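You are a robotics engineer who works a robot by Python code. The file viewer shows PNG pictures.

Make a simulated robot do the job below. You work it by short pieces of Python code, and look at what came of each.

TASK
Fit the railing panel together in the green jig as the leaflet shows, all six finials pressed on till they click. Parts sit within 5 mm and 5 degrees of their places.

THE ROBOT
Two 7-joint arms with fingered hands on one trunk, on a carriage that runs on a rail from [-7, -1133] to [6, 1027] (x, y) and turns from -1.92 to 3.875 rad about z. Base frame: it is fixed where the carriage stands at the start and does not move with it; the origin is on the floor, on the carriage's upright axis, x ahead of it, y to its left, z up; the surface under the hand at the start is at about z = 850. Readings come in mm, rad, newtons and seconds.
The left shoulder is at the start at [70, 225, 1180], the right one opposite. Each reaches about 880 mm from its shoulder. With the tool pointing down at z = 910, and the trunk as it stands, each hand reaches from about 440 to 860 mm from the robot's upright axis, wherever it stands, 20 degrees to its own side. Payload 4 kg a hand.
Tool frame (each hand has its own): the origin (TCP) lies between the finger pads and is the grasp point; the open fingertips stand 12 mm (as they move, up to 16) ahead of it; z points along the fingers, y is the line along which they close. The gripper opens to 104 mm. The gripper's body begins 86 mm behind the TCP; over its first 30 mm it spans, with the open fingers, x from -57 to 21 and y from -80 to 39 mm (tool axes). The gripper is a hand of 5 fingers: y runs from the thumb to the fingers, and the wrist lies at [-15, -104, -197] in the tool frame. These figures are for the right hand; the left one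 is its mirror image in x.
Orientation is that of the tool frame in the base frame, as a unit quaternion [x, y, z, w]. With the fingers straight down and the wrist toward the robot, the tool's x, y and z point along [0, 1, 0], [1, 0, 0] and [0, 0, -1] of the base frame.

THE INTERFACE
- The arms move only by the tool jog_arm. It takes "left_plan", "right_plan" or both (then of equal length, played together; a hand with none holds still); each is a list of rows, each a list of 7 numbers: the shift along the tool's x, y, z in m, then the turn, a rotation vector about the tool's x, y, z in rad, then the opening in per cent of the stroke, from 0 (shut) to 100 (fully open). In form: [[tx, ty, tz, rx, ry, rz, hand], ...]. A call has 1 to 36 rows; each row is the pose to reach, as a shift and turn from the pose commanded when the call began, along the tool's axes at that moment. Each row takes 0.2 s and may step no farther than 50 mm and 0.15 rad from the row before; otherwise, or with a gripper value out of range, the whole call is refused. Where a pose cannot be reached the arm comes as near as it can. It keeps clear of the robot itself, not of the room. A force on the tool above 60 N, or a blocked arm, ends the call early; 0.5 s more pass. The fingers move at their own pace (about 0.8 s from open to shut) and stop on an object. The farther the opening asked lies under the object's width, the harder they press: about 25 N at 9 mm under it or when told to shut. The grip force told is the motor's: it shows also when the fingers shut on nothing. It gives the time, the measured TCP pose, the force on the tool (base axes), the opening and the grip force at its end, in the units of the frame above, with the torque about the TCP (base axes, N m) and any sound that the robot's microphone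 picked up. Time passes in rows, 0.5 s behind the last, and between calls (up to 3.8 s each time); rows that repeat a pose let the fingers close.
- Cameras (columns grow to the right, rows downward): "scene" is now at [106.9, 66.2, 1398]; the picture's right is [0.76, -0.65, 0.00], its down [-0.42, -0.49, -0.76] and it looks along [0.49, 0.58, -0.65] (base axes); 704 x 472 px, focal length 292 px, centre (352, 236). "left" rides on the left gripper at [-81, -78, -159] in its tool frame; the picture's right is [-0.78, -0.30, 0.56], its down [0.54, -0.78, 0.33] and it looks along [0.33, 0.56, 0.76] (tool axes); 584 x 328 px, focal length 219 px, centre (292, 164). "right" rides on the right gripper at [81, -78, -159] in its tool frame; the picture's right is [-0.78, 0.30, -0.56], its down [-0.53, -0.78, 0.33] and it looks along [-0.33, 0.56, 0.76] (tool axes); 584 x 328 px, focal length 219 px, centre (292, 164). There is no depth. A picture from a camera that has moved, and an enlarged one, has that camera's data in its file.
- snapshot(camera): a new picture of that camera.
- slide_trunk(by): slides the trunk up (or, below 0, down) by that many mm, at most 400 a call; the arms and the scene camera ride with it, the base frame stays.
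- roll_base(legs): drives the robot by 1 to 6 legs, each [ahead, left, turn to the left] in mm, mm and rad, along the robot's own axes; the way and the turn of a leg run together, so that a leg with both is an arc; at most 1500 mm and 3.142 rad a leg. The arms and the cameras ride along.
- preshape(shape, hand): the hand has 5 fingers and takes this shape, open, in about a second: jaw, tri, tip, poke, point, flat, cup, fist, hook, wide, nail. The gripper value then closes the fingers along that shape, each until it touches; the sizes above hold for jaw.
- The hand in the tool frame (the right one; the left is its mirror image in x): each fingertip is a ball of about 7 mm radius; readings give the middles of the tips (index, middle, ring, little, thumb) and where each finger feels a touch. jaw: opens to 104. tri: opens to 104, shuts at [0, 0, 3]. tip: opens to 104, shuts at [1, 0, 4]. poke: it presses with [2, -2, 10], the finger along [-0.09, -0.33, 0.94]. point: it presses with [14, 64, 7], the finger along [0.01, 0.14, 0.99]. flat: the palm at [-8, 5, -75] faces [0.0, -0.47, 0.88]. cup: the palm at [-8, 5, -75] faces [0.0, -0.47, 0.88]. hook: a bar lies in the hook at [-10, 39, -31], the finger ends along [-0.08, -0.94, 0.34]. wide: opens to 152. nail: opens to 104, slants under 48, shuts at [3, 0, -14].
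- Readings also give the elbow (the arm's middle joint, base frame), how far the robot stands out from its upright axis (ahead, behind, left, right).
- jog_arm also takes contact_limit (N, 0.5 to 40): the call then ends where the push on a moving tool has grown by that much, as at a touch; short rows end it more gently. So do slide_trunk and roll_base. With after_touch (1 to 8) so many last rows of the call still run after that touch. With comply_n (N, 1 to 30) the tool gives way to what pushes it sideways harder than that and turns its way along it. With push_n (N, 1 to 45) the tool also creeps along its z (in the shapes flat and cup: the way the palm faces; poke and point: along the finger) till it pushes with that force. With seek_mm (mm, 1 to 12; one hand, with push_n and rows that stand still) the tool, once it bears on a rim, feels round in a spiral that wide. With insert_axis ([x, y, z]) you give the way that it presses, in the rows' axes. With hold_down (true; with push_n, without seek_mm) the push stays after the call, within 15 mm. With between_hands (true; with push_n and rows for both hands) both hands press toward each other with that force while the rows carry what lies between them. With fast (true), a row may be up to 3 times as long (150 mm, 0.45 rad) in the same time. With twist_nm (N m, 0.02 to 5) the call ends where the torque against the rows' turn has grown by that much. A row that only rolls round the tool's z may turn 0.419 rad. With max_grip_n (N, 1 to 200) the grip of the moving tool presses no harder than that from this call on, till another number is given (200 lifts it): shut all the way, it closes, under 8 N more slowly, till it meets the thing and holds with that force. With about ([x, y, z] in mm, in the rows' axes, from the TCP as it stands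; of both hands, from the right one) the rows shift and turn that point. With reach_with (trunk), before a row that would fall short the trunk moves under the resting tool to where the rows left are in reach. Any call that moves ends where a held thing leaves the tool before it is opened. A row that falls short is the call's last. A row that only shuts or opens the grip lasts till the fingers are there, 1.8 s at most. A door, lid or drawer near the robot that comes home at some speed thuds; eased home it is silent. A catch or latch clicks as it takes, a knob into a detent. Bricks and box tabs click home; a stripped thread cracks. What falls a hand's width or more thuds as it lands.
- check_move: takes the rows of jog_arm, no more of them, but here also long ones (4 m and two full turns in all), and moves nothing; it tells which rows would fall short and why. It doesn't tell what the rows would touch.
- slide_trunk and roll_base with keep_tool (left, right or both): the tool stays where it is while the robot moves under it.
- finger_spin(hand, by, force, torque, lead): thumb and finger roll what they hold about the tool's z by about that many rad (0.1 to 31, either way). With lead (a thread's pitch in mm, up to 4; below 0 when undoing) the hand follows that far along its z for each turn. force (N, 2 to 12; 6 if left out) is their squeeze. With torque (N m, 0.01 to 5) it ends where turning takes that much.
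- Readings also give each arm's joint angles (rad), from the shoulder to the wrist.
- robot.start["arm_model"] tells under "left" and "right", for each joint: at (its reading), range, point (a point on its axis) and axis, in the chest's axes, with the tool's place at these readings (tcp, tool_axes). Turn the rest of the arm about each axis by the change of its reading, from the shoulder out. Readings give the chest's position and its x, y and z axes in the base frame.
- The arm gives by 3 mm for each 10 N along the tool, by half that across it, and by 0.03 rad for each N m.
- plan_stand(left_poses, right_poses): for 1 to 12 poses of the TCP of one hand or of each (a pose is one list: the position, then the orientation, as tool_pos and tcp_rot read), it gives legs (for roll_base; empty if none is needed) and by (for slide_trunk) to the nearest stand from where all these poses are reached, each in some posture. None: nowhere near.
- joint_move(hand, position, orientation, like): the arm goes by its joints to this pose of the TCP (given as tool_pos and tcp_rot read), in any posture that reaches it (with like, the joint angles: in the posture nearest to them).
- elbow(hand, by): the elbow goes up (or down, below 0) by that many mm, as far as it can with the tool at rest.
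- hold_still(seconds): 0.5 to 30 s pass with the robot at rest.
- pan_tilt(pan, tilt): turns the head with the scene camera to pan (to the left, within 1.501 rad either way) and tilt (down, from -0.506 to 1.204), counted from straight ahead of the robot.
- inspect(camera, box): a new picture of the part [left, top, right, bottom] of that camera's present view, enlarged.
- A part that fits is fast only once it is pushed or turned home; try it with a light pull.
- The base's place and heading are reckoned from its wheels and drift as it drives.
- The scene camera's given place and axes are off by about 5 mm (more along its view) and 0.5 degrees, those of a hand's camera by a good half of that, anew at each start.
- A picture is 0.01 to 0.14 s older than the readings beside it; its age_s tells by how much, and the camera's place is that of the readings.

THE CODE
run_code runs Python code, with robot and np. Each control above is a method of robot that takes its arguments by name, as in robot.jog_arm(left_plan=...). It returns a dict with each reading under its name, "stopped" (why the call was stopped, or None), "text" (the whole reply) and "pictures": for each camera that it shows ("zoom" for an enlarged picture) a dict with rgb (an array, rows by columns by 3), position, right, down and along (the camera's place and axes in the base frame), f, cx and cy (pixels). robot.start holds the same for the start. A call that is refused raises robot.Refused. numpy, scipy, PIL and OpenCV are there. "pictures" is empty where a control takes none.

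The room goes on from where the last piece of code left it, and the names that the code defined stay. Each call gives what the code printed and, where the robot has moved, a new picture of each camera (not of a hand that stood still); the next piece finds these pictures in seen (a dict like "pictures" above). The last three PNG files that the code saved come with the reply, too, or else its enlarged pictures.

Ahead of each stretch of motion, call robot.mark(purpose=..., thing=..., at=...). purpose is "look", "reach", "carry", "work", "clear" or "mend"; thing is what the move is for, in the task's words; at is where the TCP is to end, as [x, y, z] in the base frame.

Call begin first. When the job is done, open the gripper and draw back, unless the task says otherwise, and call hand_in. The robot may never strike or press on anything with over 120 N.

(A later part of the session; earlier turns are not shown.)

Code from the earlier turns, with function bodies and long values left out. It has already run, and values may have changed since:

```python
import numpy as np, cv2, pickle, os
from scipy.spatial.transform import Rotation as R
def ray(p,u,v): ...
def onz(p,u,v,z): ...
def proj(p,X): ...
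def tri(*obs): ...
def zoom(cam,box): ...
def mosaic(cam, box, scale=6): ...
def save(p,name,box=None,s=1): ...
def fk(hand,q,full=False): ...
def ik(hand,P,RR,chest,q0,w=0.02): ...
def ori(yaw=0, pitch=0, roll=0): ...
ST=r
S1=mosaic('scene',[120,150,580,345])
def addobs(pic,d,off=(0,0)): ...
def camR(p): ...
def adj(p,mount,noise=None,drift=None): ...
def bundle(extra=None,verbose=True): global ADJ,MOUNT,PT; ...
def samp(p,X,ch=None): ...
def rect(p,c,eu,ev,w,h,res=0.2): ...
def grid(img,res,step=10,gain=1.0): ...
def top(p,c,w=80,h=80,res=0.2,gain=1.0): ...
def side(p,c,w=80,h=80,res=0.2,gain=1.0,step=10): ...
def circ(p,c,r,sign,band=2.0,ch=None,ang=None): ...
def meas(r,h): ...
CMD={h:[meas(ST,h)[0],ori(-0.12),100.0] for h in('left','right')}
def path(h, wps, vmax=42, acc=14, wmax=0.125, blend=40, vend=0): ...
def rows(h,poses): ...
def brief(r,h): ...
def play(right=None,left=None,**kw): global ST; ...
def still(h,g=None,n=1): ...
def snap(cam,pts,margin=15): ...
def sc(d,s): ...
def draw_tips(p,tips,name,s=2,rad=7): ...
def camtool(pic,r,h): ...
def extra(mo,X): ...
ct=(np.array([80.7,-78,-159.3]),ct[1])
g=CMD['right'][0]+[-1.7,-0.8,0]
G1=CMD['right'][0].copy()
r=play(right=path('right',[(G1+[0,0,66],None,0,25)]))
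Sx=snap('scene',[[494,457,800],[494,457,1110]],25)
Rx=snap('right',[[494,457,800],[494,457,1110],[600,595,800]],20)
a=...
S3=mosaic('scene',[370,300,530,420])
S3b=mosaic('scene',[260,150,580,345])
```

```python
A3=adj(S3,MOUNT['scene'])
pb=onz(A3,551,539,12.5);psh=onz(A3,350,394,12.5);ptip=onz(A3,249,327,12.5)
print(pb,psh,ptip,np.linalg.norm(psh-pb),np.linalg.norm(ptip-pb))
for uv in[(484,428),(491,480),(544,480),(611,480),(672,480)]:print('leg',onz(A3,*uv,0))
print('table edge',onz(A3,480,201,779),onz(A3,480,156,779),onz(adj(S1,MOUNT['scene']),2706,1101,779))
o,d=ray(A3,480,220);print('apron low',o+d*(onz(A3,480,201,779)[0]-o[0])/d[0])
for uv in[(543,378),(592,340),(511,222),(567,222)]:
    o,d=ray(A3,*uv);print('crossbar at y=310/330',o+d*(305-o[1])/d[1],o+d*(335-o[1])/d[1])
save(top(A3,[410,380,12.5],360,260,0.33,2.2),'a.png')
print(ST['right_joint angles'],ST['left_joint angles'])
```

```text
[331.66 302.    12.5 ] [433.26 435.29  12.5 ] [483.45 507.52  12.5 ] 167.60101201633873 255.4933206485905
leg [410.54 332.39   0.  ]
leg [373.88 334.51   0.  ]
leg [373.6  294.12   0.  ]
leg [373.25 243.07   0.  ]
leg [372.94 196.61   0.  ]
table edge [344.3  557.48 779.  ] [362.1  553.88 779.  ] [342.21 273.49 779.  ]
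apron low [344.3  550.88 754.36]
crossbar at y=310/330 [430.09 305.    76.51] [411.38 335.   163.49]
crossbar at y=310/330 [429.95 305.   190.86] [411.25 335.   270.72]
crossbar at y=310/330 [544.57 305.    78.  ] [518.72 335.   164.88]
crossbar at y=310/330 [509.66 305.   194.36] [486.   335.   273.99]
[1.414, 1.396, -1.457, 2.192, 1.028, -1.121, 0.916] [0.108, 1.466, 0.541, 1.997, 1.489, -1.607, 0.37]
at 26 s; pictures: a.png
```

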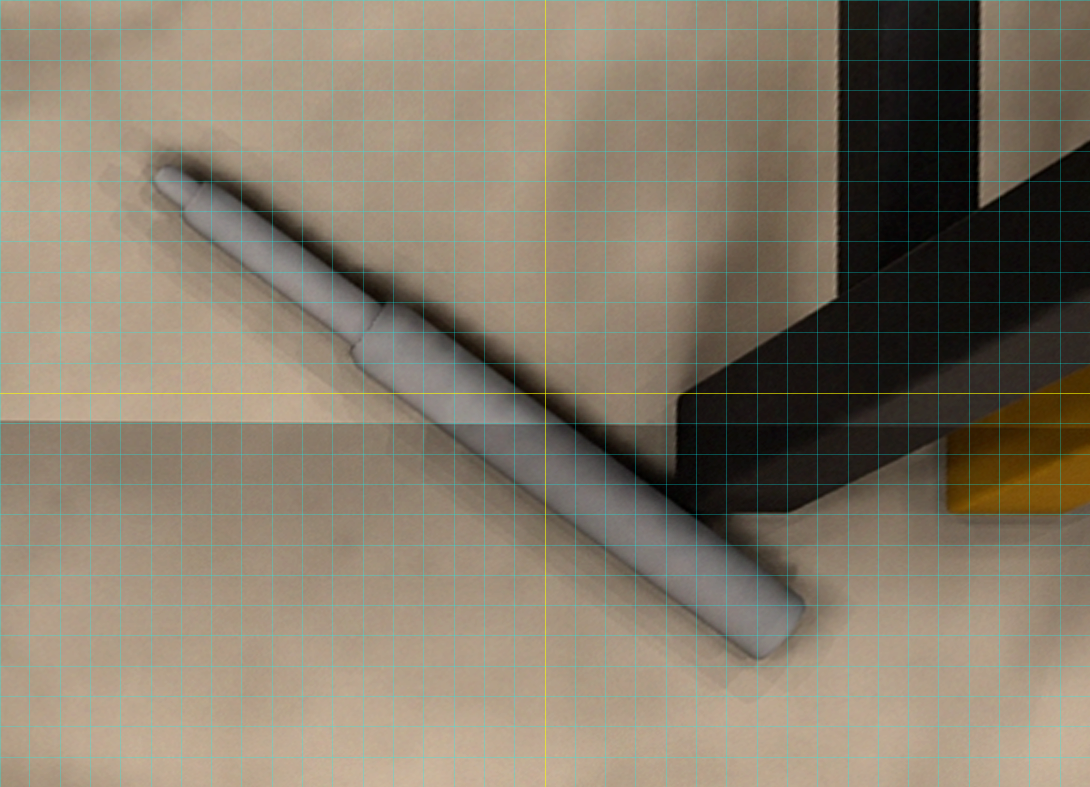

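```python
def resync(h,r=None):
    p,M=meas(ST if r is None else r,h);CMD[h][0]=p;CMD[h][1]=M
r=robot.hold_still(seconds=0.5) if False else None
CMD['right'][0]=np.array([495.4,460.2,1067.8]);CMD['right'][1]=ori(-0.12)
YW=-36.5
pr=path('right',[([400,430,1075],ori(-5),30),([265,385,930],ori(-25),45),([250,400,790],ori(YW),48)],blend=70)
pl=path('left',[([215,1330,1150],ori(),100)])
n=max(len(pr),len(pl));print(len(pr),len(pl))
c=robot.check_move(right_plan=rows('right',pr+[pr[-1]]*(n-len(pr))),left_plan=rows('left',pl+[pl[-1]]*(n-len(pl))));print(c['text'])
ch=np.array(ST['chest position'])
for h,ps in(('right',pr),('left',pl)):
    q=np.array(ST[h+'_joint angles'])
    for p,M,g in ps[1::2]+ps[-1:]:
        q,e,a=ik(h,p,M,ch,q);print(h,p,q,round(e,1),fk(h,q,True)[2][3]+ch)
```

```text
14 9
right hand would fall short: row 6, 7, 8, 9, 10, 11, 12 (row 6: joint 4 at its end (1 is at the shoulder); short by 39.0 mm and 0.07 rad; another posture of the arm reaches the last pose; with reach_with the robot looks for a place from which the rows are in reach)
left fingertips at the last pose, as now bent (base frame): [[272.0, 1324.0, 1147.0], [273.0, 1341.0, 1146.0], [274.0, 1358.0, 1150.0], [271.0, 1373.0, 1169.0], [155.0, 1330.0, 1148.0]]
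right fingertips at the last pose, as now bent (base frame): [[254.0, 405.0, 787.0], [245.0, 389.0, 786.0], [237.0, 376.0, 790.0], [229.0, 362.0, 802.0], [258.0, 393.0, 792.0]]
right [ 467.73  451.44 1069.89] [ 1.41  1.48 -1.46  2.28  1.02 -1.13  0.94] 0.0 [ 124.4   225.21 1275.71]
right [ 403.16  430.87 1065.56] [ 1.4   1.7  -1.49  2.45  0.98 -1.1   1.  ] 0.0 [  51.49  222.36 1287.19]
right [ 348.64  412.88 1019.83] [ 1.27  1.85 -1.6   2.49  0.82 -0.96  1.12] 10.7 [   3.77  229.66 1302.6 ]
right [295.97 395.46 962.43] [ 1.2   1.94 -1.88  2.49  0.41 -0.81  1.42] 16.7 [ -25.03  238.07 1313.91]
right [262.22 389.85 891.25] [ 1.16  1.79 -2.23  2.48 -0.12 -1.02  1.93] 0.0 [  17.33  226.59 1293.17]
right [253.08 396.92 818.77] [ 1.    1.48 -2.3   2.31 -0.26 -1.2   2.32] 0.0 [ 106.52  224.94 1245.21]
right [250. 400. 790.] [ 0.94  1.37 -2.3   2.24 -0.26 -1.25  2.44] 0.0 [ 134.3   232.2  1221.34]
right [250. 400. 790.] [ 0.94  1.37 -2.3   2.24 -0.26 -1.25  2.44] 0.0 [ 134.31  232.2  1221.33]
left [ 410.64 1249.32 1240.7 ] [ 0.08  1.32  0.68  2.05  1.43 -1.76  0.32] 0.0 [  95.91 1344.29 1209.42]
left [ 344.06 1276.78 1209.83] [-0.03  1.06  1.    2.15  1.36 -1.99  0.15] 0.0 [  80.52 1317.01 1129.81]
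left [ 273.01 1306.07 1176.9 ] [-0.35  0.9   1.38  2.2   1.44 -1.99 -0.04] 0.0 [  11.07 1290.9  1096.45]
left [ 222.59 1326.87 1153.52] [-0.48  0.77  1.55  2.18  1.47 -1.99 -0.2 ] 0.0 [ -31.56 1263.83 1078.12]
left [ 215. 1330. 1150.] [-0.5   0.75  1.57  2.18  1.48 -1.99 -0.23] 0.0 [ -37.34 1259.46 1075.86]
at 29 s; pictures: scene
```

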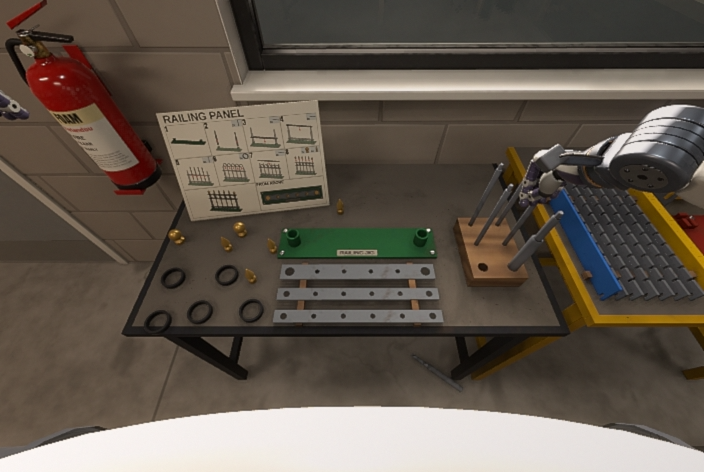

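```python
pr=path('right',[([410,445,1066],ori(),20),([375,410,930],ori(-5),35),([270,390,835],ori(-15),45),([250,400,730],ori(-30),48)],blend=50)
pl=path('left',[([300,1300,1200],ori(),100),([215,1330,1020],ori(),100)],blend=80)
n=max(len(pr),len(pl));print(len(pr),len(pl))
c=robot.check_move(right_plan=rows('right',pr+[pr[-1]]*(n-len(pr))),left_plan=rows('left',pl+[pl[-1]]*(n-len(pl))));print(c['text'])
if 'fall short' not in c['text']:
    robot.mark(purpose='mend',thing='fallen post',at=[412,412,11])
    r=play(right=pr,left=pl);print(r['text'])
```

```text
15 12
every row is in reach
left fingertips at the last pose, as now bent (base frame): [[272.0, 1324.0, 1017.0], [273.0, 1341.0, 1016.0], [274.0, 1358.0, 1020.0], [271.0, 1373.0, 1039.0], [155.0, 1330.0, 1018.0]]
right fingertips at the last pose, as now bent (base frame): [[254.0, 406.0, 727.0], [246.0, 388.0, 726.0], [240.0, 375.0, 730.0], [233.0, 360.0, 742.0], [259.0, 394.0, 732.0]]
right t 34.1 pos [249.8 398.9 729.7] err [-0.2 -1.1 -0.3] rot err mrad [ 0.27 -4.46  0.03] F [-0.2, 0.6, 0.5] T [-0.03, -0.02, 0.02] w 48.5 grip 0.0 stop None
    {"right joints allow a turn about the tool's z of": [2.094, -1.222]}
left t 34.1 pos [ 213.2 1329.7 1019.8] err [-1.8 -0.3 -0.2] rot err mrad [ 0.    0.   -2.83] F [0.2, -0.7, -0.6] T [0.01, 0.01, 0.0] w 103.6 grip 0.0 stop None
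    {"left joints allow a turn about the tool's z of": [2.269, -1.396]}
time_s: 34.1
left_tool_pos: [213.2, 1329.7, 1019.8]
left_tcp_rot: [0.708, 0.706, 0.0, 0.0]
left_contact_force: [0.2, -0.7, -0.6]
left_wrist_torque: [0.01, 0.01, 0.0]
left_grip_width: 103.6
left_grasp_force: 0.0
left_shape: jaw
left_fingertips: [[-5.6, 58.2, 2.6], [11.6, 58.9, 3.9], [28.3, 60.6, -0.6], [43.8, 56.5, -19.4], [0.3, -59.0, 1.5]]
left_joint angles: [-0.689, 0.459, 1.34, 2.182, 1.326, -1.59, -0.48]
left_elbow: [-113.1, 1181.0, 1051.0]
right_tool_pos: [249.8, 398.9, 729.7]
right_tcp_rot: [0.866, 0.5, 0.002, 0.001]
right_contact_force: [-0.2, 0.6, 0.5]
right_wrist_torque: [-0.03, -0.02, 0.02]
right_grip_width: 48.5
right_grasp_force: 0.0
right_shape: jaw
right_fingertips: [[6.1, 31.4, 4.3], [-11.0, 32.1, 3.4], [-27.1, 32.3, 0.2], [-43.1, 34.3, -11.7], [0.6, -32.8, 3.1]]
right_joint angles: [0.688, 1.253, -2.124, 2.023, -0.382, -1.147, 2.468]
right_elbow: [141.6, 243.4, 1182.1]
left joints allow a turn about the tool's z of: [2.269, -1.396]
right joints allow a turn about the tool's z of: [2.094, -1.222]
trunk travel left (down, up): [-777.0, 163.0]
robot x, y, heading: [3.5, 789.5, -0.005]
stands out: [302.0, 228.0, 608.0, 2141.0]
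chest position: [4.6, 787.0, 1281.7]
chest axes: [[1.0, -0.0015, 0.0], [0.0015, 1.0, 0.0001], [0.0, -0.0001, 1.0]]
head pan, tilt: [-0.002, 0.949]
at 34 s; pictures: scene, right, left
```

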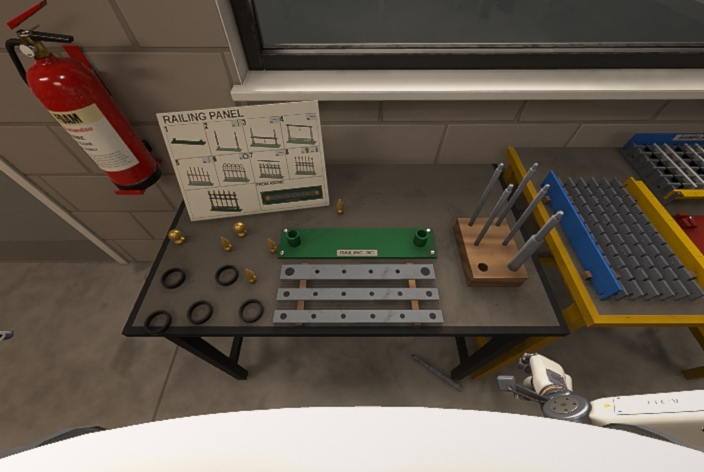

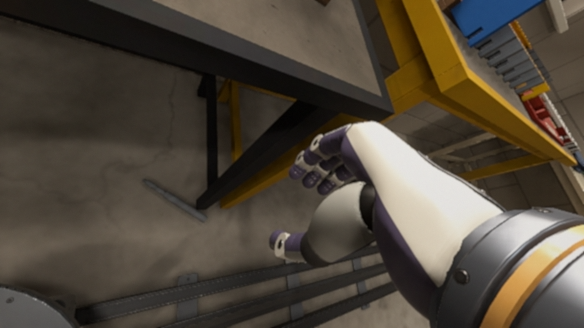

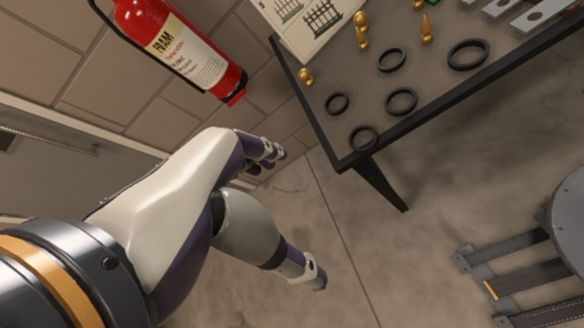

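```python
L2=mosaic('left',[280,0,560,200]);ST_L2=ST
def trunk(by,**kw):
    global ST
    z0={h:ST[h+'_tool_pos'][2] for h in CMD}
    r=robot.slide_trunk(by=by,**kw);ST=r
    for h in CMD:
        if kw.get('keep_tool') not in(h,'both'): CMD[h][0]=CMD[h][0]+[0,0,by]
    for h in CMD: brief(r,h)
    return r
r=trunk(-400)
if not r['stopped']: r=trunk(-140)
print(r['right_elbow'],r['left_elbow'],r['chest position'])
if not r['stopped']:
    pr=path('right',[([330,445,130],ori(YW),48),([412,425,65],ori(YW),48)],blend=50)
    c=robot.check_move(right_plan=rows('right',pr));print(c['text'])
    if 'fall short' not in c['text']: r=play(right=pr);print(r['right_elbow'],r['right_joint angles'])
```

```text
left t 39.5 pos [ 214.1 1329.9  621.6] err [-0.9 -0.1  1.6] rot err mrad [ 0.    0.   -2.83] F [0.3, 1.5, -0.1] T [0.03, 0.0, -0.02] w 103.6 grip 0.1 stop None
right t 39.5 pos [251.6 400.8 331.5] err [1.6 0.8 1.5] rot err mrad [ 1.27 -6.2   0.03] F [-0.9, 0.1, 0.2] T [-0.01, 0.0, 0.01] w 48.5 grip 0.0 stop None
left t 41.8 pos [ 214.2 1329.7  481. ] err [-0.8 -0.3  1. ] rot err mrad [ 0.    0.   -2.83] F [-0.2, 0.0, -0.4] T [0.02, 0.02, -0.01] w 103.6 grip 0.0 stop None
right t 41.8 pos [250.5 399.4 191.8] err [ 0.5 -0.6  1.8] rot err mrad [ 1.27 -6.2   0.03] F [0.0, -0.2, -0.3] T [0.0, 0.0, -0.03] w 48.5 grip 0.0 stop None
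[142.9, 242.6, 642.3] [-111.8, 1179.7, 510.1] [4.9, 787.9, 741.6]
every row is in reach
right fingertips at the last pose, as now bent (base frame): [[442.0, 411.0, 62.0], [432.0, 397.0, 61.0], [423.0, 384.0, 65.0], [415.0, 370.0, 77.0], [386.0, 444.0, 62.0]]
right t 43.7 pos [413.3 423.9  65.3] err [ 1.3 -1.1  0.3] rot err mrad [ 5.37 -1.77  2.49] F [-0.3, 0.6, -0.7] T [-0.02, 0.04, 0.01] w 48.5 grip 0.1 stop None
    {"right joints allow a turn about the tool's z of": [2.443, -0.873]}
[240.9, 341.0, 542.9] [0.724, 0.763, -1.991, 1.323, -0.007, -0.895, 2.433]
at 44 s; pictures: scene, right, left, 216_zoom.png, 217_zoom.png, 218_zoom.png
```

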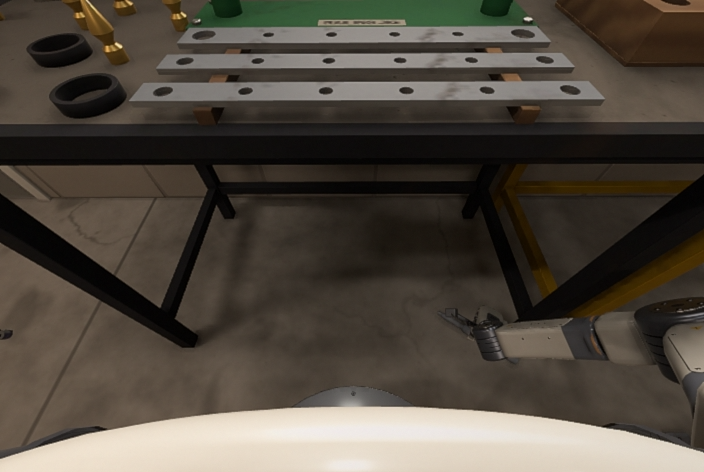

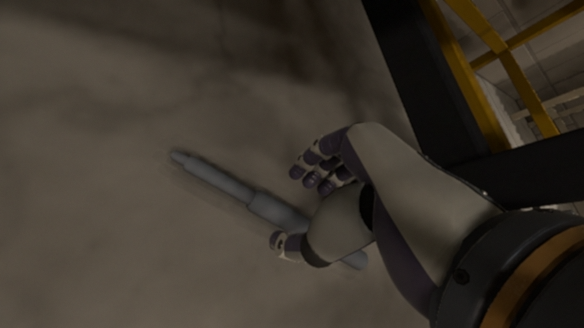

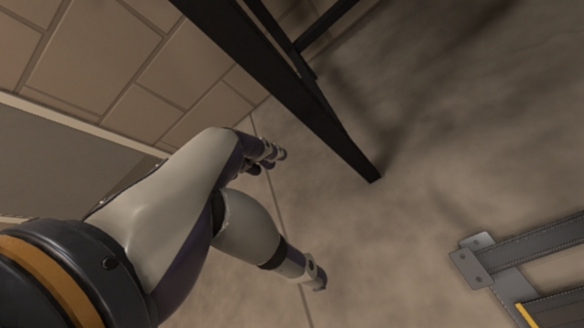

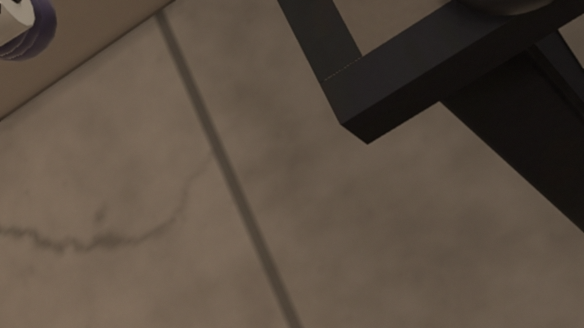

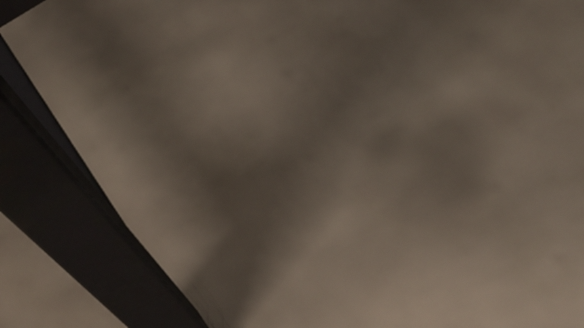

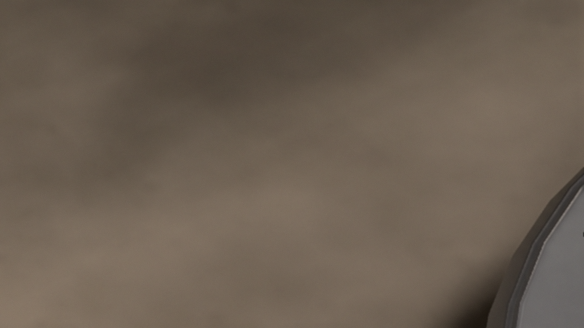

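```python
R4=mosaic('right',[150,100,440,300]);A4=adj(R4,MOUNT['right'])
S4=mosaic('scene',[420,270,600,380]);AS4=adj(S4,MOUNT['scene'])
S4t=mosaic('scene',[10,0,640,140])
save(top(A4,[410,400,12.5],300,240,0.25,2.2),'a.png')
save(np.clip(S4['rgb']*1.8,0,255).astype(np.uint8),'b.png')
save(S4t,'c.png',box=[0,0,1900,840])
```

```text
at 44 s; pictures: a.png, b.png, c.png
```

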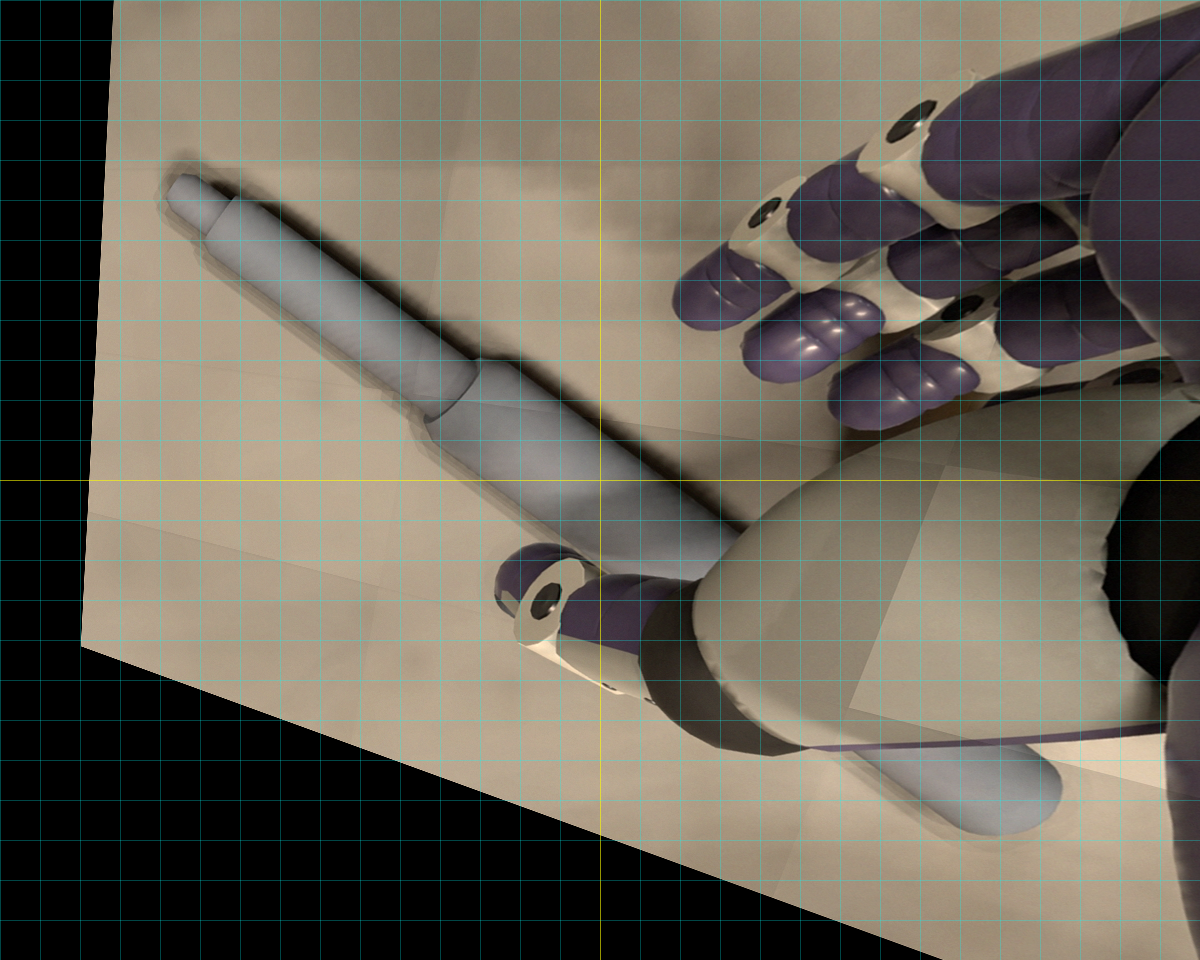

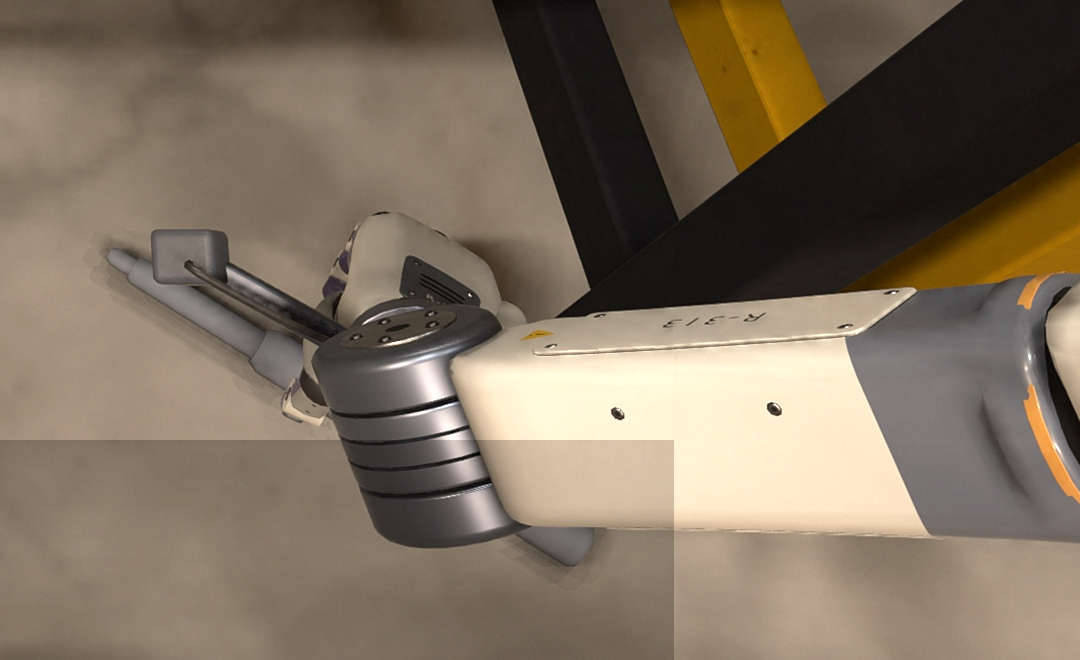

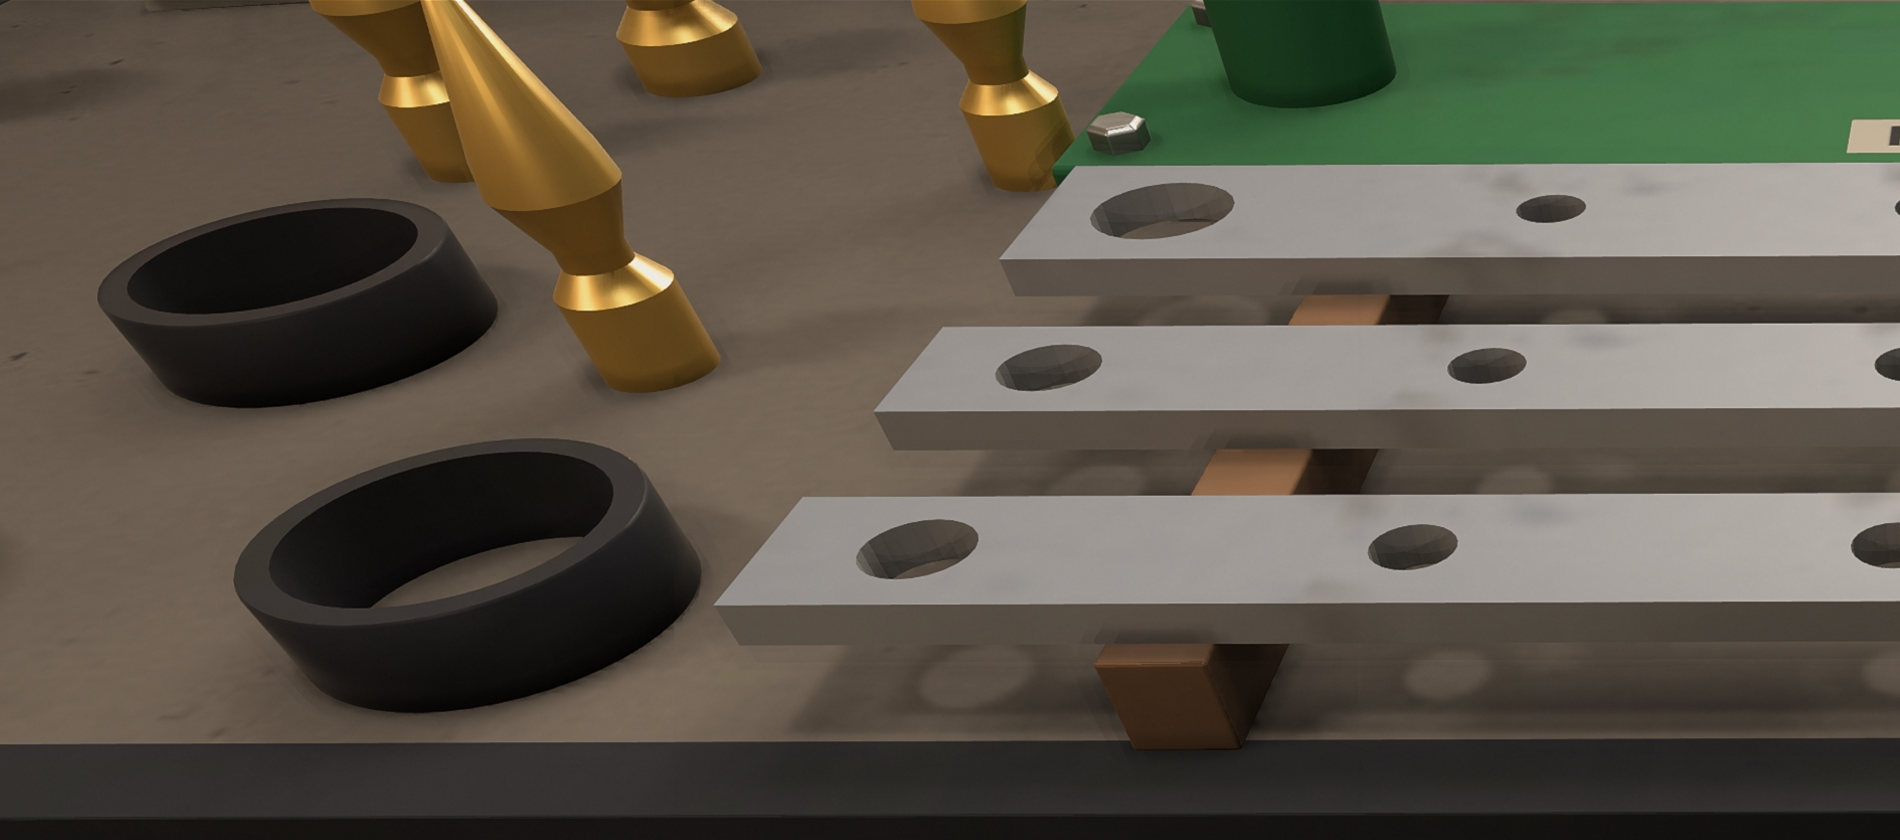

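```python
p,M=meas(ST,'right')
for uv,zs in[((497,290),(130,150,170)),((485,262),(130,150,170)),((522,312),(80,100,120))]:
    for z in zs:
        X=onz(AS4,*uv,z);print(uv,X,M.T@(X-p))
for uv in[(565,313),(600,288)]:
    o,d=ray(AS4,*uv);print('leg',o+d*(412-o[0])/d[0])
print(onz(AS4,583,551,12.5),onz(AS4,258,352,12.5),onz(AS4,110,254,12.5))
```

```text
(497, 290) [418.91 365.1  130.  ] [-43.68  39.26 -65.01]
(497, 290) [411.7 375.6 150. ] [-39.39  27.19 -84.96]
(497, 290) [404.49 386.11 170.  ] [ -35.09   15.12 -104.92]
(485, 262) [432.47 366.59 130.  ] [-34.44  49.3  -64.97]
(485, 262) [424.93 377.06 150.  ] [-30.37  36.98 -84.93]
(485, 262) [417.38 387.53 170.  ] [ -26.31   24.66 -104.89]
(522, 312) [425.75 329.94  80.  ] [-68.21  65.7  -15.18]
(522, 312) [418.8  340.65 100.  ] [-63.59  53.72 -35.14]
(522, 312) [411.85 351.37 120.  ] [-58.97  41.73 -55.09]
leg [412.   330.1  117.75]
leg [412.   328.86 150.75]
[329.56 301.54  12.5 ] [428.93 438.94  12.5 ] [482.88 507.08  12.5 ]
at 44 s; pictures: none, as the robot has not moved
```

```python
def fing(r,h): print('   tips',r[h+'_fingertips'],'touch',r.get(h+'_touch'),'meanF',r.get(h+'_mean force'))
g=np.array([414.5,413.5,13.0])
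r=play(right=path('right',[([414.5,414,42],None,46),(g,None,45,5)],blend=8),contact_limit=8)
if not r['stopped']:
    r=play(right=still('right',0,4));fing(r,'right')
```

```text
right t 46.5 pos [415.6 414.2  12.7] err [ 1.1  0.7 -0.3] rot err mrad [ 3.59 -2.67  2.49] F [0.4, 0.0, -1.3] T [-0.01, 0.01, -0.03] w 47.2 grip 0.1 stop None
    {"right joints allow a turn about the tool's z of": [1.571, -0.698]}
right t 48.5 pos [415.6 414.5  12.4] err [ 1.1  1.  -0.6] rot err mrad [ 2.69 -0.89  4.28] F [0.7, 0.1, 0.3] T [0.0, -0.03, 0.06] w 13.8 grip 24.4 stop None
    {'right_mean force': [0.26, -0.04, 0.2], 'right_touch': [[4.2, 11.1, 3.8], [-9.1, 9.8, 2.0], [-27.3, 8.0, -0.3], None, [1.0, -13.9, 3.0]], "right joints allow a turn about the tool's z of": [1.571, -0.698]}
   tips [[4.4, 14.2, 4.1], [-10.5, 13.4, 4.4], [-28.5, 13.3, -0.3], [-42.7, 9.9, -11.8], [1.3, -19.4, 2.6]] touch [[4.2, 11.1, 3.8], [-9.1, 9.8, 2.0], [-27.3, 8.0, -0.3], None, [1.0, -13.9, 3.0]] meanF [0.26, -0.04, 0.2]
at 49 s; pictures: scene, right
```

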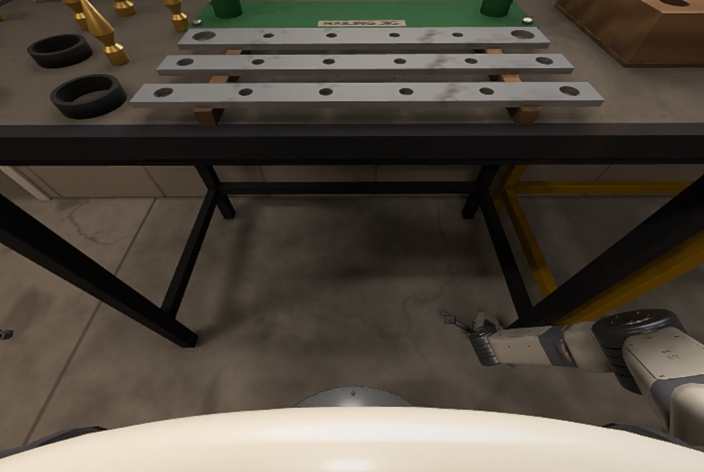

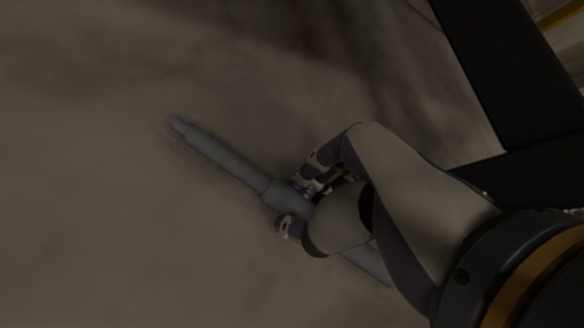

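```python
g=CMD['right'][0]
r=play(right=path('right',[(g+[-3,5,22],None,0,8)]))
fing(r,'right')
R5=mosaic('right',[150,100,440,300]);A5=adj(R5,MOUNT['right'])
save(np.clip(R5['rgb']*2.0,0,255).astype(np.uint8),'a.png',s=0.8)
```

```text
right t 49.8 pos [412.6 418.4  35.4] err [ 1.1 -0.1  0.4] rot err mrad [ 5.37 -1.77  2.49] F [-0.3, 0.0, -3.8] T [0.08, -0.08, -0.05] w 13.6 grip 25.0 stop None
    {'right_touch': [[3.2, 10.5, 2.8], [-10.8, 10.2, 1.8], [-25.3, 8.1, -0.2], None, [1.4, -13.6, 2.4]], "right joints allow a turn about the tool's z of": [1.92, -0.873]}
   tips [[3.0, 13.7, 4.1], [-11.0, 13.8, 4.3], [-27.0, 13.4, 0.2], [-42.7, 9.9, -11.8], [0.7, -17.7, 3.2]] touch [[3.2, 10.5, 2.8], [-10.8, 10.2, 1.8], [-25.3, 8.1, -0.2], None, [1.4, -13.6, 2.4]] meanF None
at 50 s; pictures: scene, right, a.png
```

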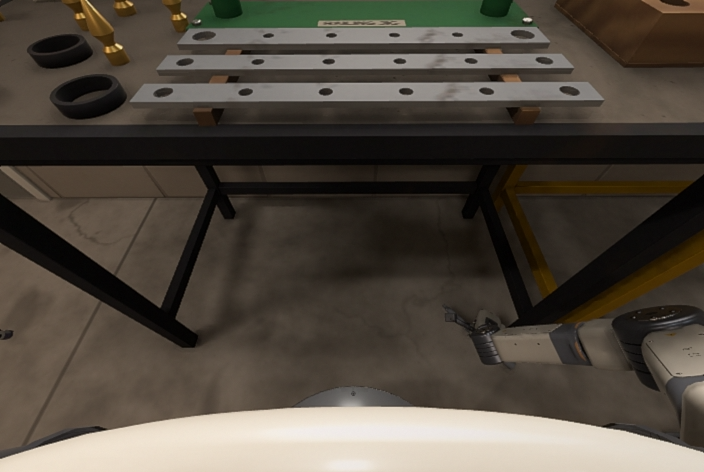

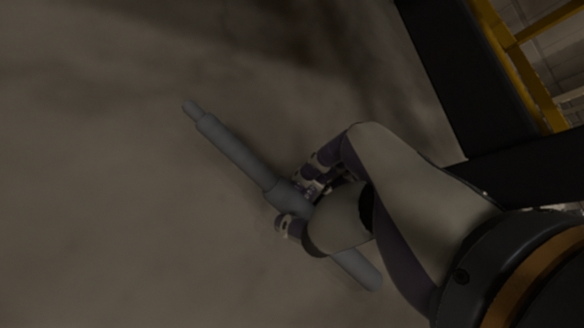

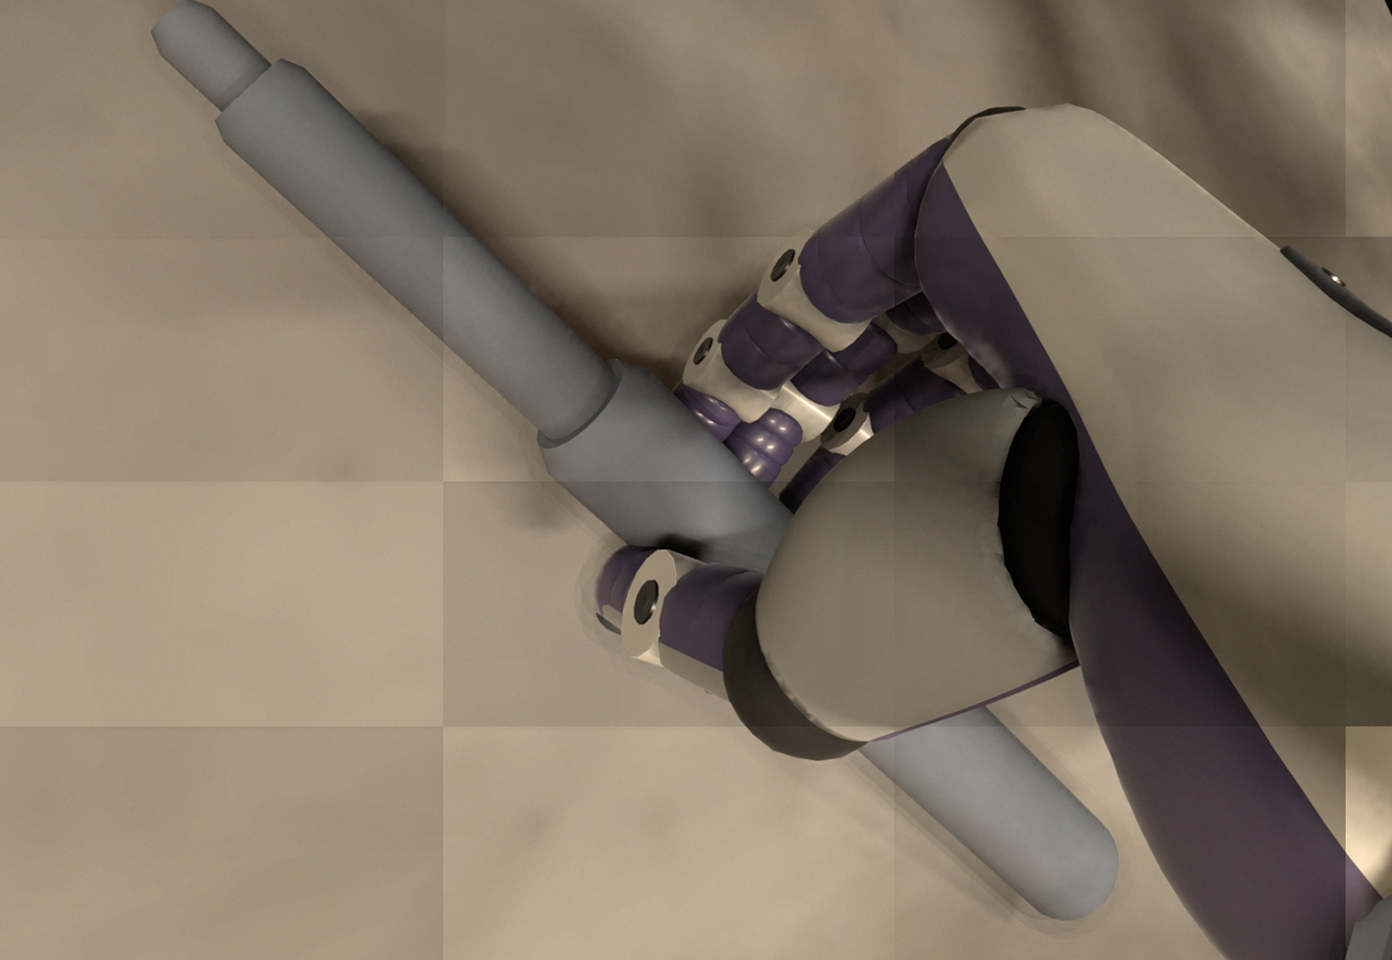

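```python
def sidep(phi,down=0):
    # tool x up, fingers at heading phi, dipped by 'down' degrees
    return ori(phi-90)@R.from_euler('y',90-down,degrees=True).as_matrix()
print(sidep(53.5,0),sidep(53.5,90)-ori(YW))
wp=[]
for th,xy in[(25,(392,460)),(45,(355,495)),(68,(305,512))]:
    wp.append(([*xy,12.5*np.cos(np.radians(th))+138*np.sin(np.radians(th))+3],sidep(53.5,90-(th-9)),0))
wp.append(([262,515,215],sidep(53.5,9),0))
pr=path('right',wp,vmax=35,wmax=0.11,acc=10,blend=30)
c=robot.check_move(right_plan=rows('right',pr));print(len(pr),c['text'])
ch=np.array(ST['chest position']);q=np.array(ST['right_joint angles'])
for p,M,g in pr[1::2]+pr[-1:]:
    q,e,a=ik('right',p,M,ch,q);J=fk('right',q,True)[2]+ch
    cs=np.array([[-57,39,-100],[-53,47,-40],[-57,-60,-116]])@M.T+p
    print(p,q,round(e,1),'elbow',J[3],'wrist',J[5],'corner',cs[0],cs[1])
```

```text
[[ 0.    0.8   0.59]
 [ 0.   -0.59  0.8 ]
 [ 1.    0.   -0.  ]] [[0. 0. 0.]
 [0. 0. 0.]
 [0. 0. 0.]]
16 every row is in reach
right fingertips at the last pose, as now bent (base frame): [[276.0, 510.0, 218.0], [275.0, 508.0, 204.0], [271.0, 503.0, 189.0], [260.0, 494.0, 175.0], [250.0, 528.0, 216.0]]
[406.25 429.66  45.13] [ 0.65  0.74 -1.96  1.24 -0.13 -0.83  2.56] 0.0 elbow [228.03 346.61 527.45] wrist [304.65 467.94 240.73] corner [399.33 354.74 140.57] [410.81 356.81  81.04]
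[392.26 457.6   70.68] [ 0.59  0.83 -1.91  1.4  -0.37 -0.84  2.78] 0.0 elbow [204.89 323.38 536.85] wrist [268.71 466.21 256.98] corner [375.17 368.94 152.03] [393.35 380.04  95.23]
[369.94 480.87  94.57] [ 0.35  0.92 -1.65  1.48 -0.72 -0.8   2.98] 0.0 elbow [149.42 303.65 532.98] wrist [223.23 458.2  261.93] corner [343.48 379.54 156.24] [368.73 400.21 105.09]
[345.21 498.32 114.54] [-0.42  0.68 -0.51  1.5  -1.33 -0.33  2.98] 0.2 elbow [-19.99 354.76 488.88] wrist [178.61 448.73 255.37] corner [312.15 388.07 153.56] [343.57 417.08 110.54]
[317.88 507.62 128.88] [-0.58  0.15  0.2   1.42 -0.99  0.42  2.17] 0.0 elbow [-92.02 508.34 450.2 ] wrist [134.86 435.75 235.59] corner [281.31 392.63 143.39] [317.7  428.36 110.54]
[292.   512.91 159.63] [-0.61  0.09  0.3   1.39 -0.84  0.69  2.12] 0.0 elbow [-104.91  525.02  455.32] wrist [ 97.49 425.6  227.39] corner [255.18 397.58 148.93] [295.1  438.09 127.84]
[270.41 514.41 199.47] [-0.66  0.07  0.34  1.4  -0.72  0.88  2.14] 0.0 elbow [-119.29  529.84  464.23] wrist [ 70.22 419.44 230.36] corner [236.07 402.44 167.02] [277.78 445.36 157.1 ]
[262. 515. 215.] [-0.68  0.07  0.36  1.4  -0.68  0.95  2.16] 0.0 elbow [-124.08  531.78  467.41] wrist [ 60.76 418.61 231.13] corner [229.3  405.24 174.35] [271.35 448.62 168.91]
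[262. 515. 215.] [-0.68  0.07  0.36  1.4  -0.68  0.95  2.16] 0.0 elbow [-124.07  531.78  467.4 ] wrist [ 60.76 418.61 231.13] corner [229.3  405.24 174.35] [271.35 448.62 168.91]
at 50 s; pictures: scene
```

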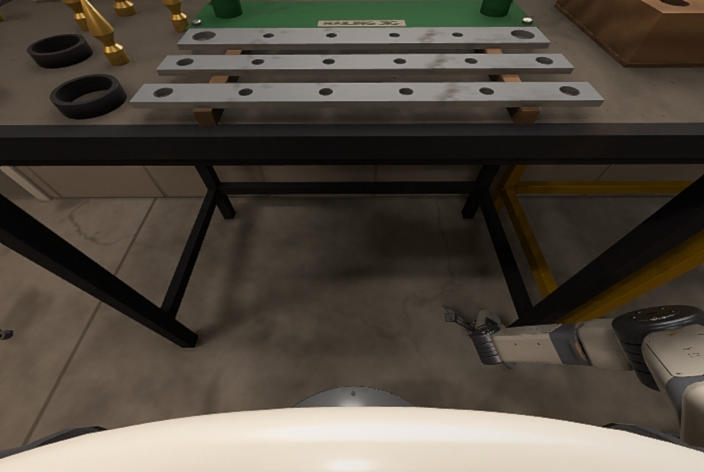

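```python
ch1=np.array([5,787,1281.5])
for P,phi in[((602,950,960),90),((602,950,960),70),((600,595,960),70),((600,595,960),50),((494,382,920),30),((494,382,920),50),((565,457,980),40),((602,877,1200),70),((602,667,1200),50)]:
    for dn in(0,20):
        q,e,a=ik('right',np.array(P,float),sidep(phi,dn),ch1,np.array([0.3,0.5,-0.5,1.6,0,0,2.0]));J=fk('right',q,True)[2]+ch1
        print(P,phi,dn,q,round(e,1),'elbow',J[3].round(),'wrist',J[5].round())
def swing(phis):
    wp=[]
    for (th,xy),ph in zip([(25,(392,460)),(45,(355,495)),(68,(305,512))],phis):
        wp.append(([*xy,12.5*np.cos(np.radians(th))+138*np.sin(np.radians(th))+3],sidep(ph,90-(th-9)),0))
    wp.append(([262,515,215],sidep(phis[3],9),0))
    return path('right',wp,vmax=35,wmax=0.11,acc=10,blend=30)
def simq(h,ps,ch=None,q=None,every=2):
    ch=np.array(ST['chest position']) if ch is None else ch;q=np.array(ST[h+'_joint angles']) if q is None else q
    for i,(p,M,g) in enumerate(ps):
        q,e,a=ik(h,p,M,ch,q);J=fk(h,q,True)[2]+ch
        if i%every==every-1 or i==len(ps)-1: print(i+1,p.round(),q,round(e,1),'elbow',J[3].round(),'wrist',J[5].round())
    return q
simq('right',swing([53.5,45,35,30]));simq('right',swing([60,70,70,65]))
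```

```text
(602, 950, 960) 90 0 [ 0.61  0.15 -1.04  1.17 -0.01  0.18  2.16] 0.0 elbow [ 276.  530. 1009.] wrist [498. 753. 945.]
(602, 950, 960) 90 20 [ 0.79  0.25 -1.23  1.36  0.31 -0.23  1.88] 0.0 elbow [ 316.  498. 1050.] wrist [ 498.  760. 1013.]
(602, 950, 960) 70 0 [ 0.23 -0.15 -0.56  1.31 -0.22 -0.02  1.79] 0.0 elbow [168. 625. 960.] wrist [436. 800. 945.]
(602, 950, 960) 70 20 [ 0.38 -0.02 -0.78  1.48 -0.24 -0.53  1.86] 0.0 elbow [213. 583. 971.] wrist [ 439.  807. 1013.]
(600, 595, 960) 70 0 [ 0.21  0.75 -0.59  1.52  0.1   0.29  2.21] 0.0 elbow [ 145.  339. 1034.] wrist [434. 445. 945.]
(600, 595, 960) 70 20 [ 0.42  0.96 -0.86  1.71  0.2  -0.07  2.12] 0.0 elbow [ 171.  292. 1097.] wrist [ 437.  452. 1013.]
(600, 595, 960) 50 0 [-0.05  0.36 -0.2   1.7  -0.04 -0.01  1.96] 0.0 elbow [ 80. 445. 962.] wrist [393. 511. 945.]
(600, 595, 960) 50 20 [ 0.05  0.59 -0.38  1.88 -0.06 -0.47  2.02] 0.0 elbow [109. 378. 997.] wrist [ 398.  516. 1013.]
(494, 382, 920) 30 0 [-0.41  0.35  0.26  1.71  0.04  0.2   1.94] 0.0 elbow [-33. 442. 982.] wrist [271. 374. 905.]
(494, 382, 920) 30 20 [-0.48  0.53  0.21  1.92 -0.06 -0.25  2.01] 0.0 elbow [ -41.  388. 1013.] wrist [277. 377. 973.]
(494, 382, 920) 50 0 [-0.39  0.76  0.02  1.52  0.16  0.49  2.13] 0.0 elbow [   1.  327. 1046.] wrist [287. 298. 905.]
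(494, 382, 920) 50 20 [-0.5   0.94  0.05  1.74  0.11  0.12  2.12] 0.0 elbow [  -4.  286. 1098.] wrist [292. 303. 973.]
(565, 457, 980) 40 0 [-0.23  0.48  0.06  1.79  0.03  0.    2.03] 0.0 elbow [ 27. 403. 984.] wrist [347. 410. 965.]
(565, 457, 980) 40 20 [-0.21  0.74 -0.05  1.96  0.02 -0.43  2.07] 0.0 elbow [  42.  333. 1032.] wrist [ 352.  415. 1033.]
(602, 877, 1200) 70 0 [ 0.56  0.15 -0.68  1.93  0.04 -0.73  2.  ] 0.0 elbow [ 269.  522. 1004.] wrist [ 436.  727. 1185.]
(602, 877, 1200) 70 20 [ 0.8   0.2  -0.77  1.95  0.23 -1.13  1.87] 0.0 elbow [ 325.  507. 1058.] wrist [ 439.  734. 1253.]
(602, 667, 1200) 50 0 [ 0.33  0.44 -0.36  2.2  -0.01 -0.82  2.09] 0.0 elbow [193. 423. 994.] wrist [ 395.  583. 1185.]
(602, 667, 1200) 50 20 [ 0.61  0.59 -0.51  2.23  0.22 -1.24  2.  ] 0.0 elbow [ 255.  381. 1056.] wrist [ 400.  588. 1253.]
2 [406. 429.  45.] [ 0.65  0.74 -1.96  1.24 -0.12 -0.83  2.55] 0.0 elbow [228. 347. 527.] wrist [305. 468. 241.]
4 [393. 457.  70.] [ 0.59  0.83 -1.91  1.39 -0.36 -0.84  2.77] 0.0 elbow [206. 324. 536.] wrist [270. 467. 256.]
6 [373. 478.  92.] [ 0.41  0.89 -1.72  1.49 -0.61 -0.89  2.98] 0.0 elbow [162. 310. 531.] wrist [226. 471. 261.]
8 [351. 496. 111.] [-0.19  0.82 -0.96  1.53 -0.99 -0.72  2.98] 0.0 elbow [ 41. 324. 500.] wrist [182. 479. 257.]
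10 [326. 505. 125.] [-0.61  0.28 -0.09  1.56 -1.57 -0.19  2.98] 4.2 elbow [-98. 470. 464.] wrist [145. 491. 255.]
12 [302. 512. 142.] [-0.71  0.12  0.05  1.67 -1.57 -0.08  2.98] 14.1 elbow [-129.  518.  473.] wrist [123. 503. 275.]
14 [279. 514. 184.] [-0.58 -0.33  0.63  1.47 -0.92  0.78  2.1 ] 0.0 elbow [-91. 661. 462.] wrist [ 60. 501. 229.]
16 [264. 515. 211.] [-0.61 -0.36  0.66  1.47 -0.83  0.89  2.12] 0.0 elbow [-97. 670. 469.] wrist [ 42. 506. 231.]
17 [262. 515. 215.] [-0.61 -0.36  0.66  1.47 -0.82  0.91  2.12] 0.0 elbow [-98. 671. 470.] wrist [ 39. 507. 231.]
2 [407. 429.  44.] [ 0.65  0.74 -1.97  1.24 -0.14 -0.81  2.54] 0.0 elbow [229. 346. 528.] wrist [305. 465. 240.]
4 [394. 455.  68.] [ 0.61  0.84 -1.93  1.37 -0.42 -0.77  2.74] 0.0 elbow [207. 321. 540.] wrist [273. 454. 256.]
6 [375. 476.  90.] [ 0.46  0.94 -1.76  1.43 -0.81 -0.65  2.98] 0.0 elbow [167. 300. 545.] wrist [239. 432. 263.]
8 [354. 494. 109.] [-0.38  0.69 -0.42  1.45 -1.54 -0.02  2.98] 1.2 elbow [ -7. 351. 487.] wrist [213. 413. 263.]
10 [328. 504. 123.] [-0.5   0.35  0.08  1.37 -1.14  0.51  2.29] 0.0 elbow [-61. 445. 453.] wrist [176. 392. 244.]
12 [302. 512. 142.] [-0.52  0.28  0.19  1.29 -0.97  0.76  2.18] 0.0 elbow [-71. 465. 450.] wrist [142. 381. 226.]
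14 [279. 514. 183.] [-0.59  0.23  0.26  1.32 -0.83  0.93  2.2 ] 0.0 elbow [-93. 478. 458.] wrist [107. 378. 229.]
16 [264. 515. 211.] [-0.63  0.21  0.29  1.34 -0.75  1.03  2.22] 0.0 elbow [-106.  486.  464.] wrist [ 87. 380. 231.]
17 [262. 515. 215.] [-0.64  0.2   0.3   1.34 -0.73  1.04  2.23] 0.0 elbow [-108.  487.  465.] wrist [ 84. 380. 231.]
at 50 s; pictures: none, as the robot has not moved
```

```python
pr=swing([56,60,60,58])
c=robot.check_move(right_plan=rows('right',pr));print(c['text'])
if 'fall short' not in c['text']:
    r=play(right=pr);fing(r,'right');print(r['right_joint angles'],r['right_elbow'],r['stands out'])
    R6=mosaic('right',[130,0,460,328]);A6=adj(R6,MOUNT['right'])
    save(np.clip(R6['rgb']*1.6,0,255).astype(np.uint8),'a.png',s=0.6)
```

```text
every row is in reach
right fingertips at the last pose, as now bent (base frame): [[277.0, 511.0, 218.0], [276.0, 509.0, 204.0], [271.0, 504.0, 189.0], [261.0, 494.0, 175.0], [249.0, 527.0, 216.0]]
right t 55.5 pos [263.  515.  215.3] err [1.  0.  0.3] rot err mrad [-1.51 -0.9  -0.45] F [-1.0, 0.1, 0.4] T [0.0, 0.01, 0.03] w 0.1 grip 24.8 stop None
    {'right_touch': [[9.4, 11.0, -31.0], None, None, None, [-1.2, -4.6, -29.6]], "right joints allow a turn about the tool's z of": [1.396, -1.396]}
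   tips [[6.8, 3.0, 2.8], [-11.1, 4.8, 2.6], [-27.6, 3.4, -1.7], [-41.5, 8.4, -12.8], [-0.7, 2.3, -1.9]] touch [[9.4, 11.0, -31.0], None, None, None, [-1.2, -4.6, -29.6]] meanF None
[-0.709, 0.312, 0.094, 1.377, -0.33, 0.88, 1.967] [-121.4, 457.9, 482.5] [286.0, 228.0, 608.0, 2141.0]
at 56 s; pictures: scene, right, a.png
```

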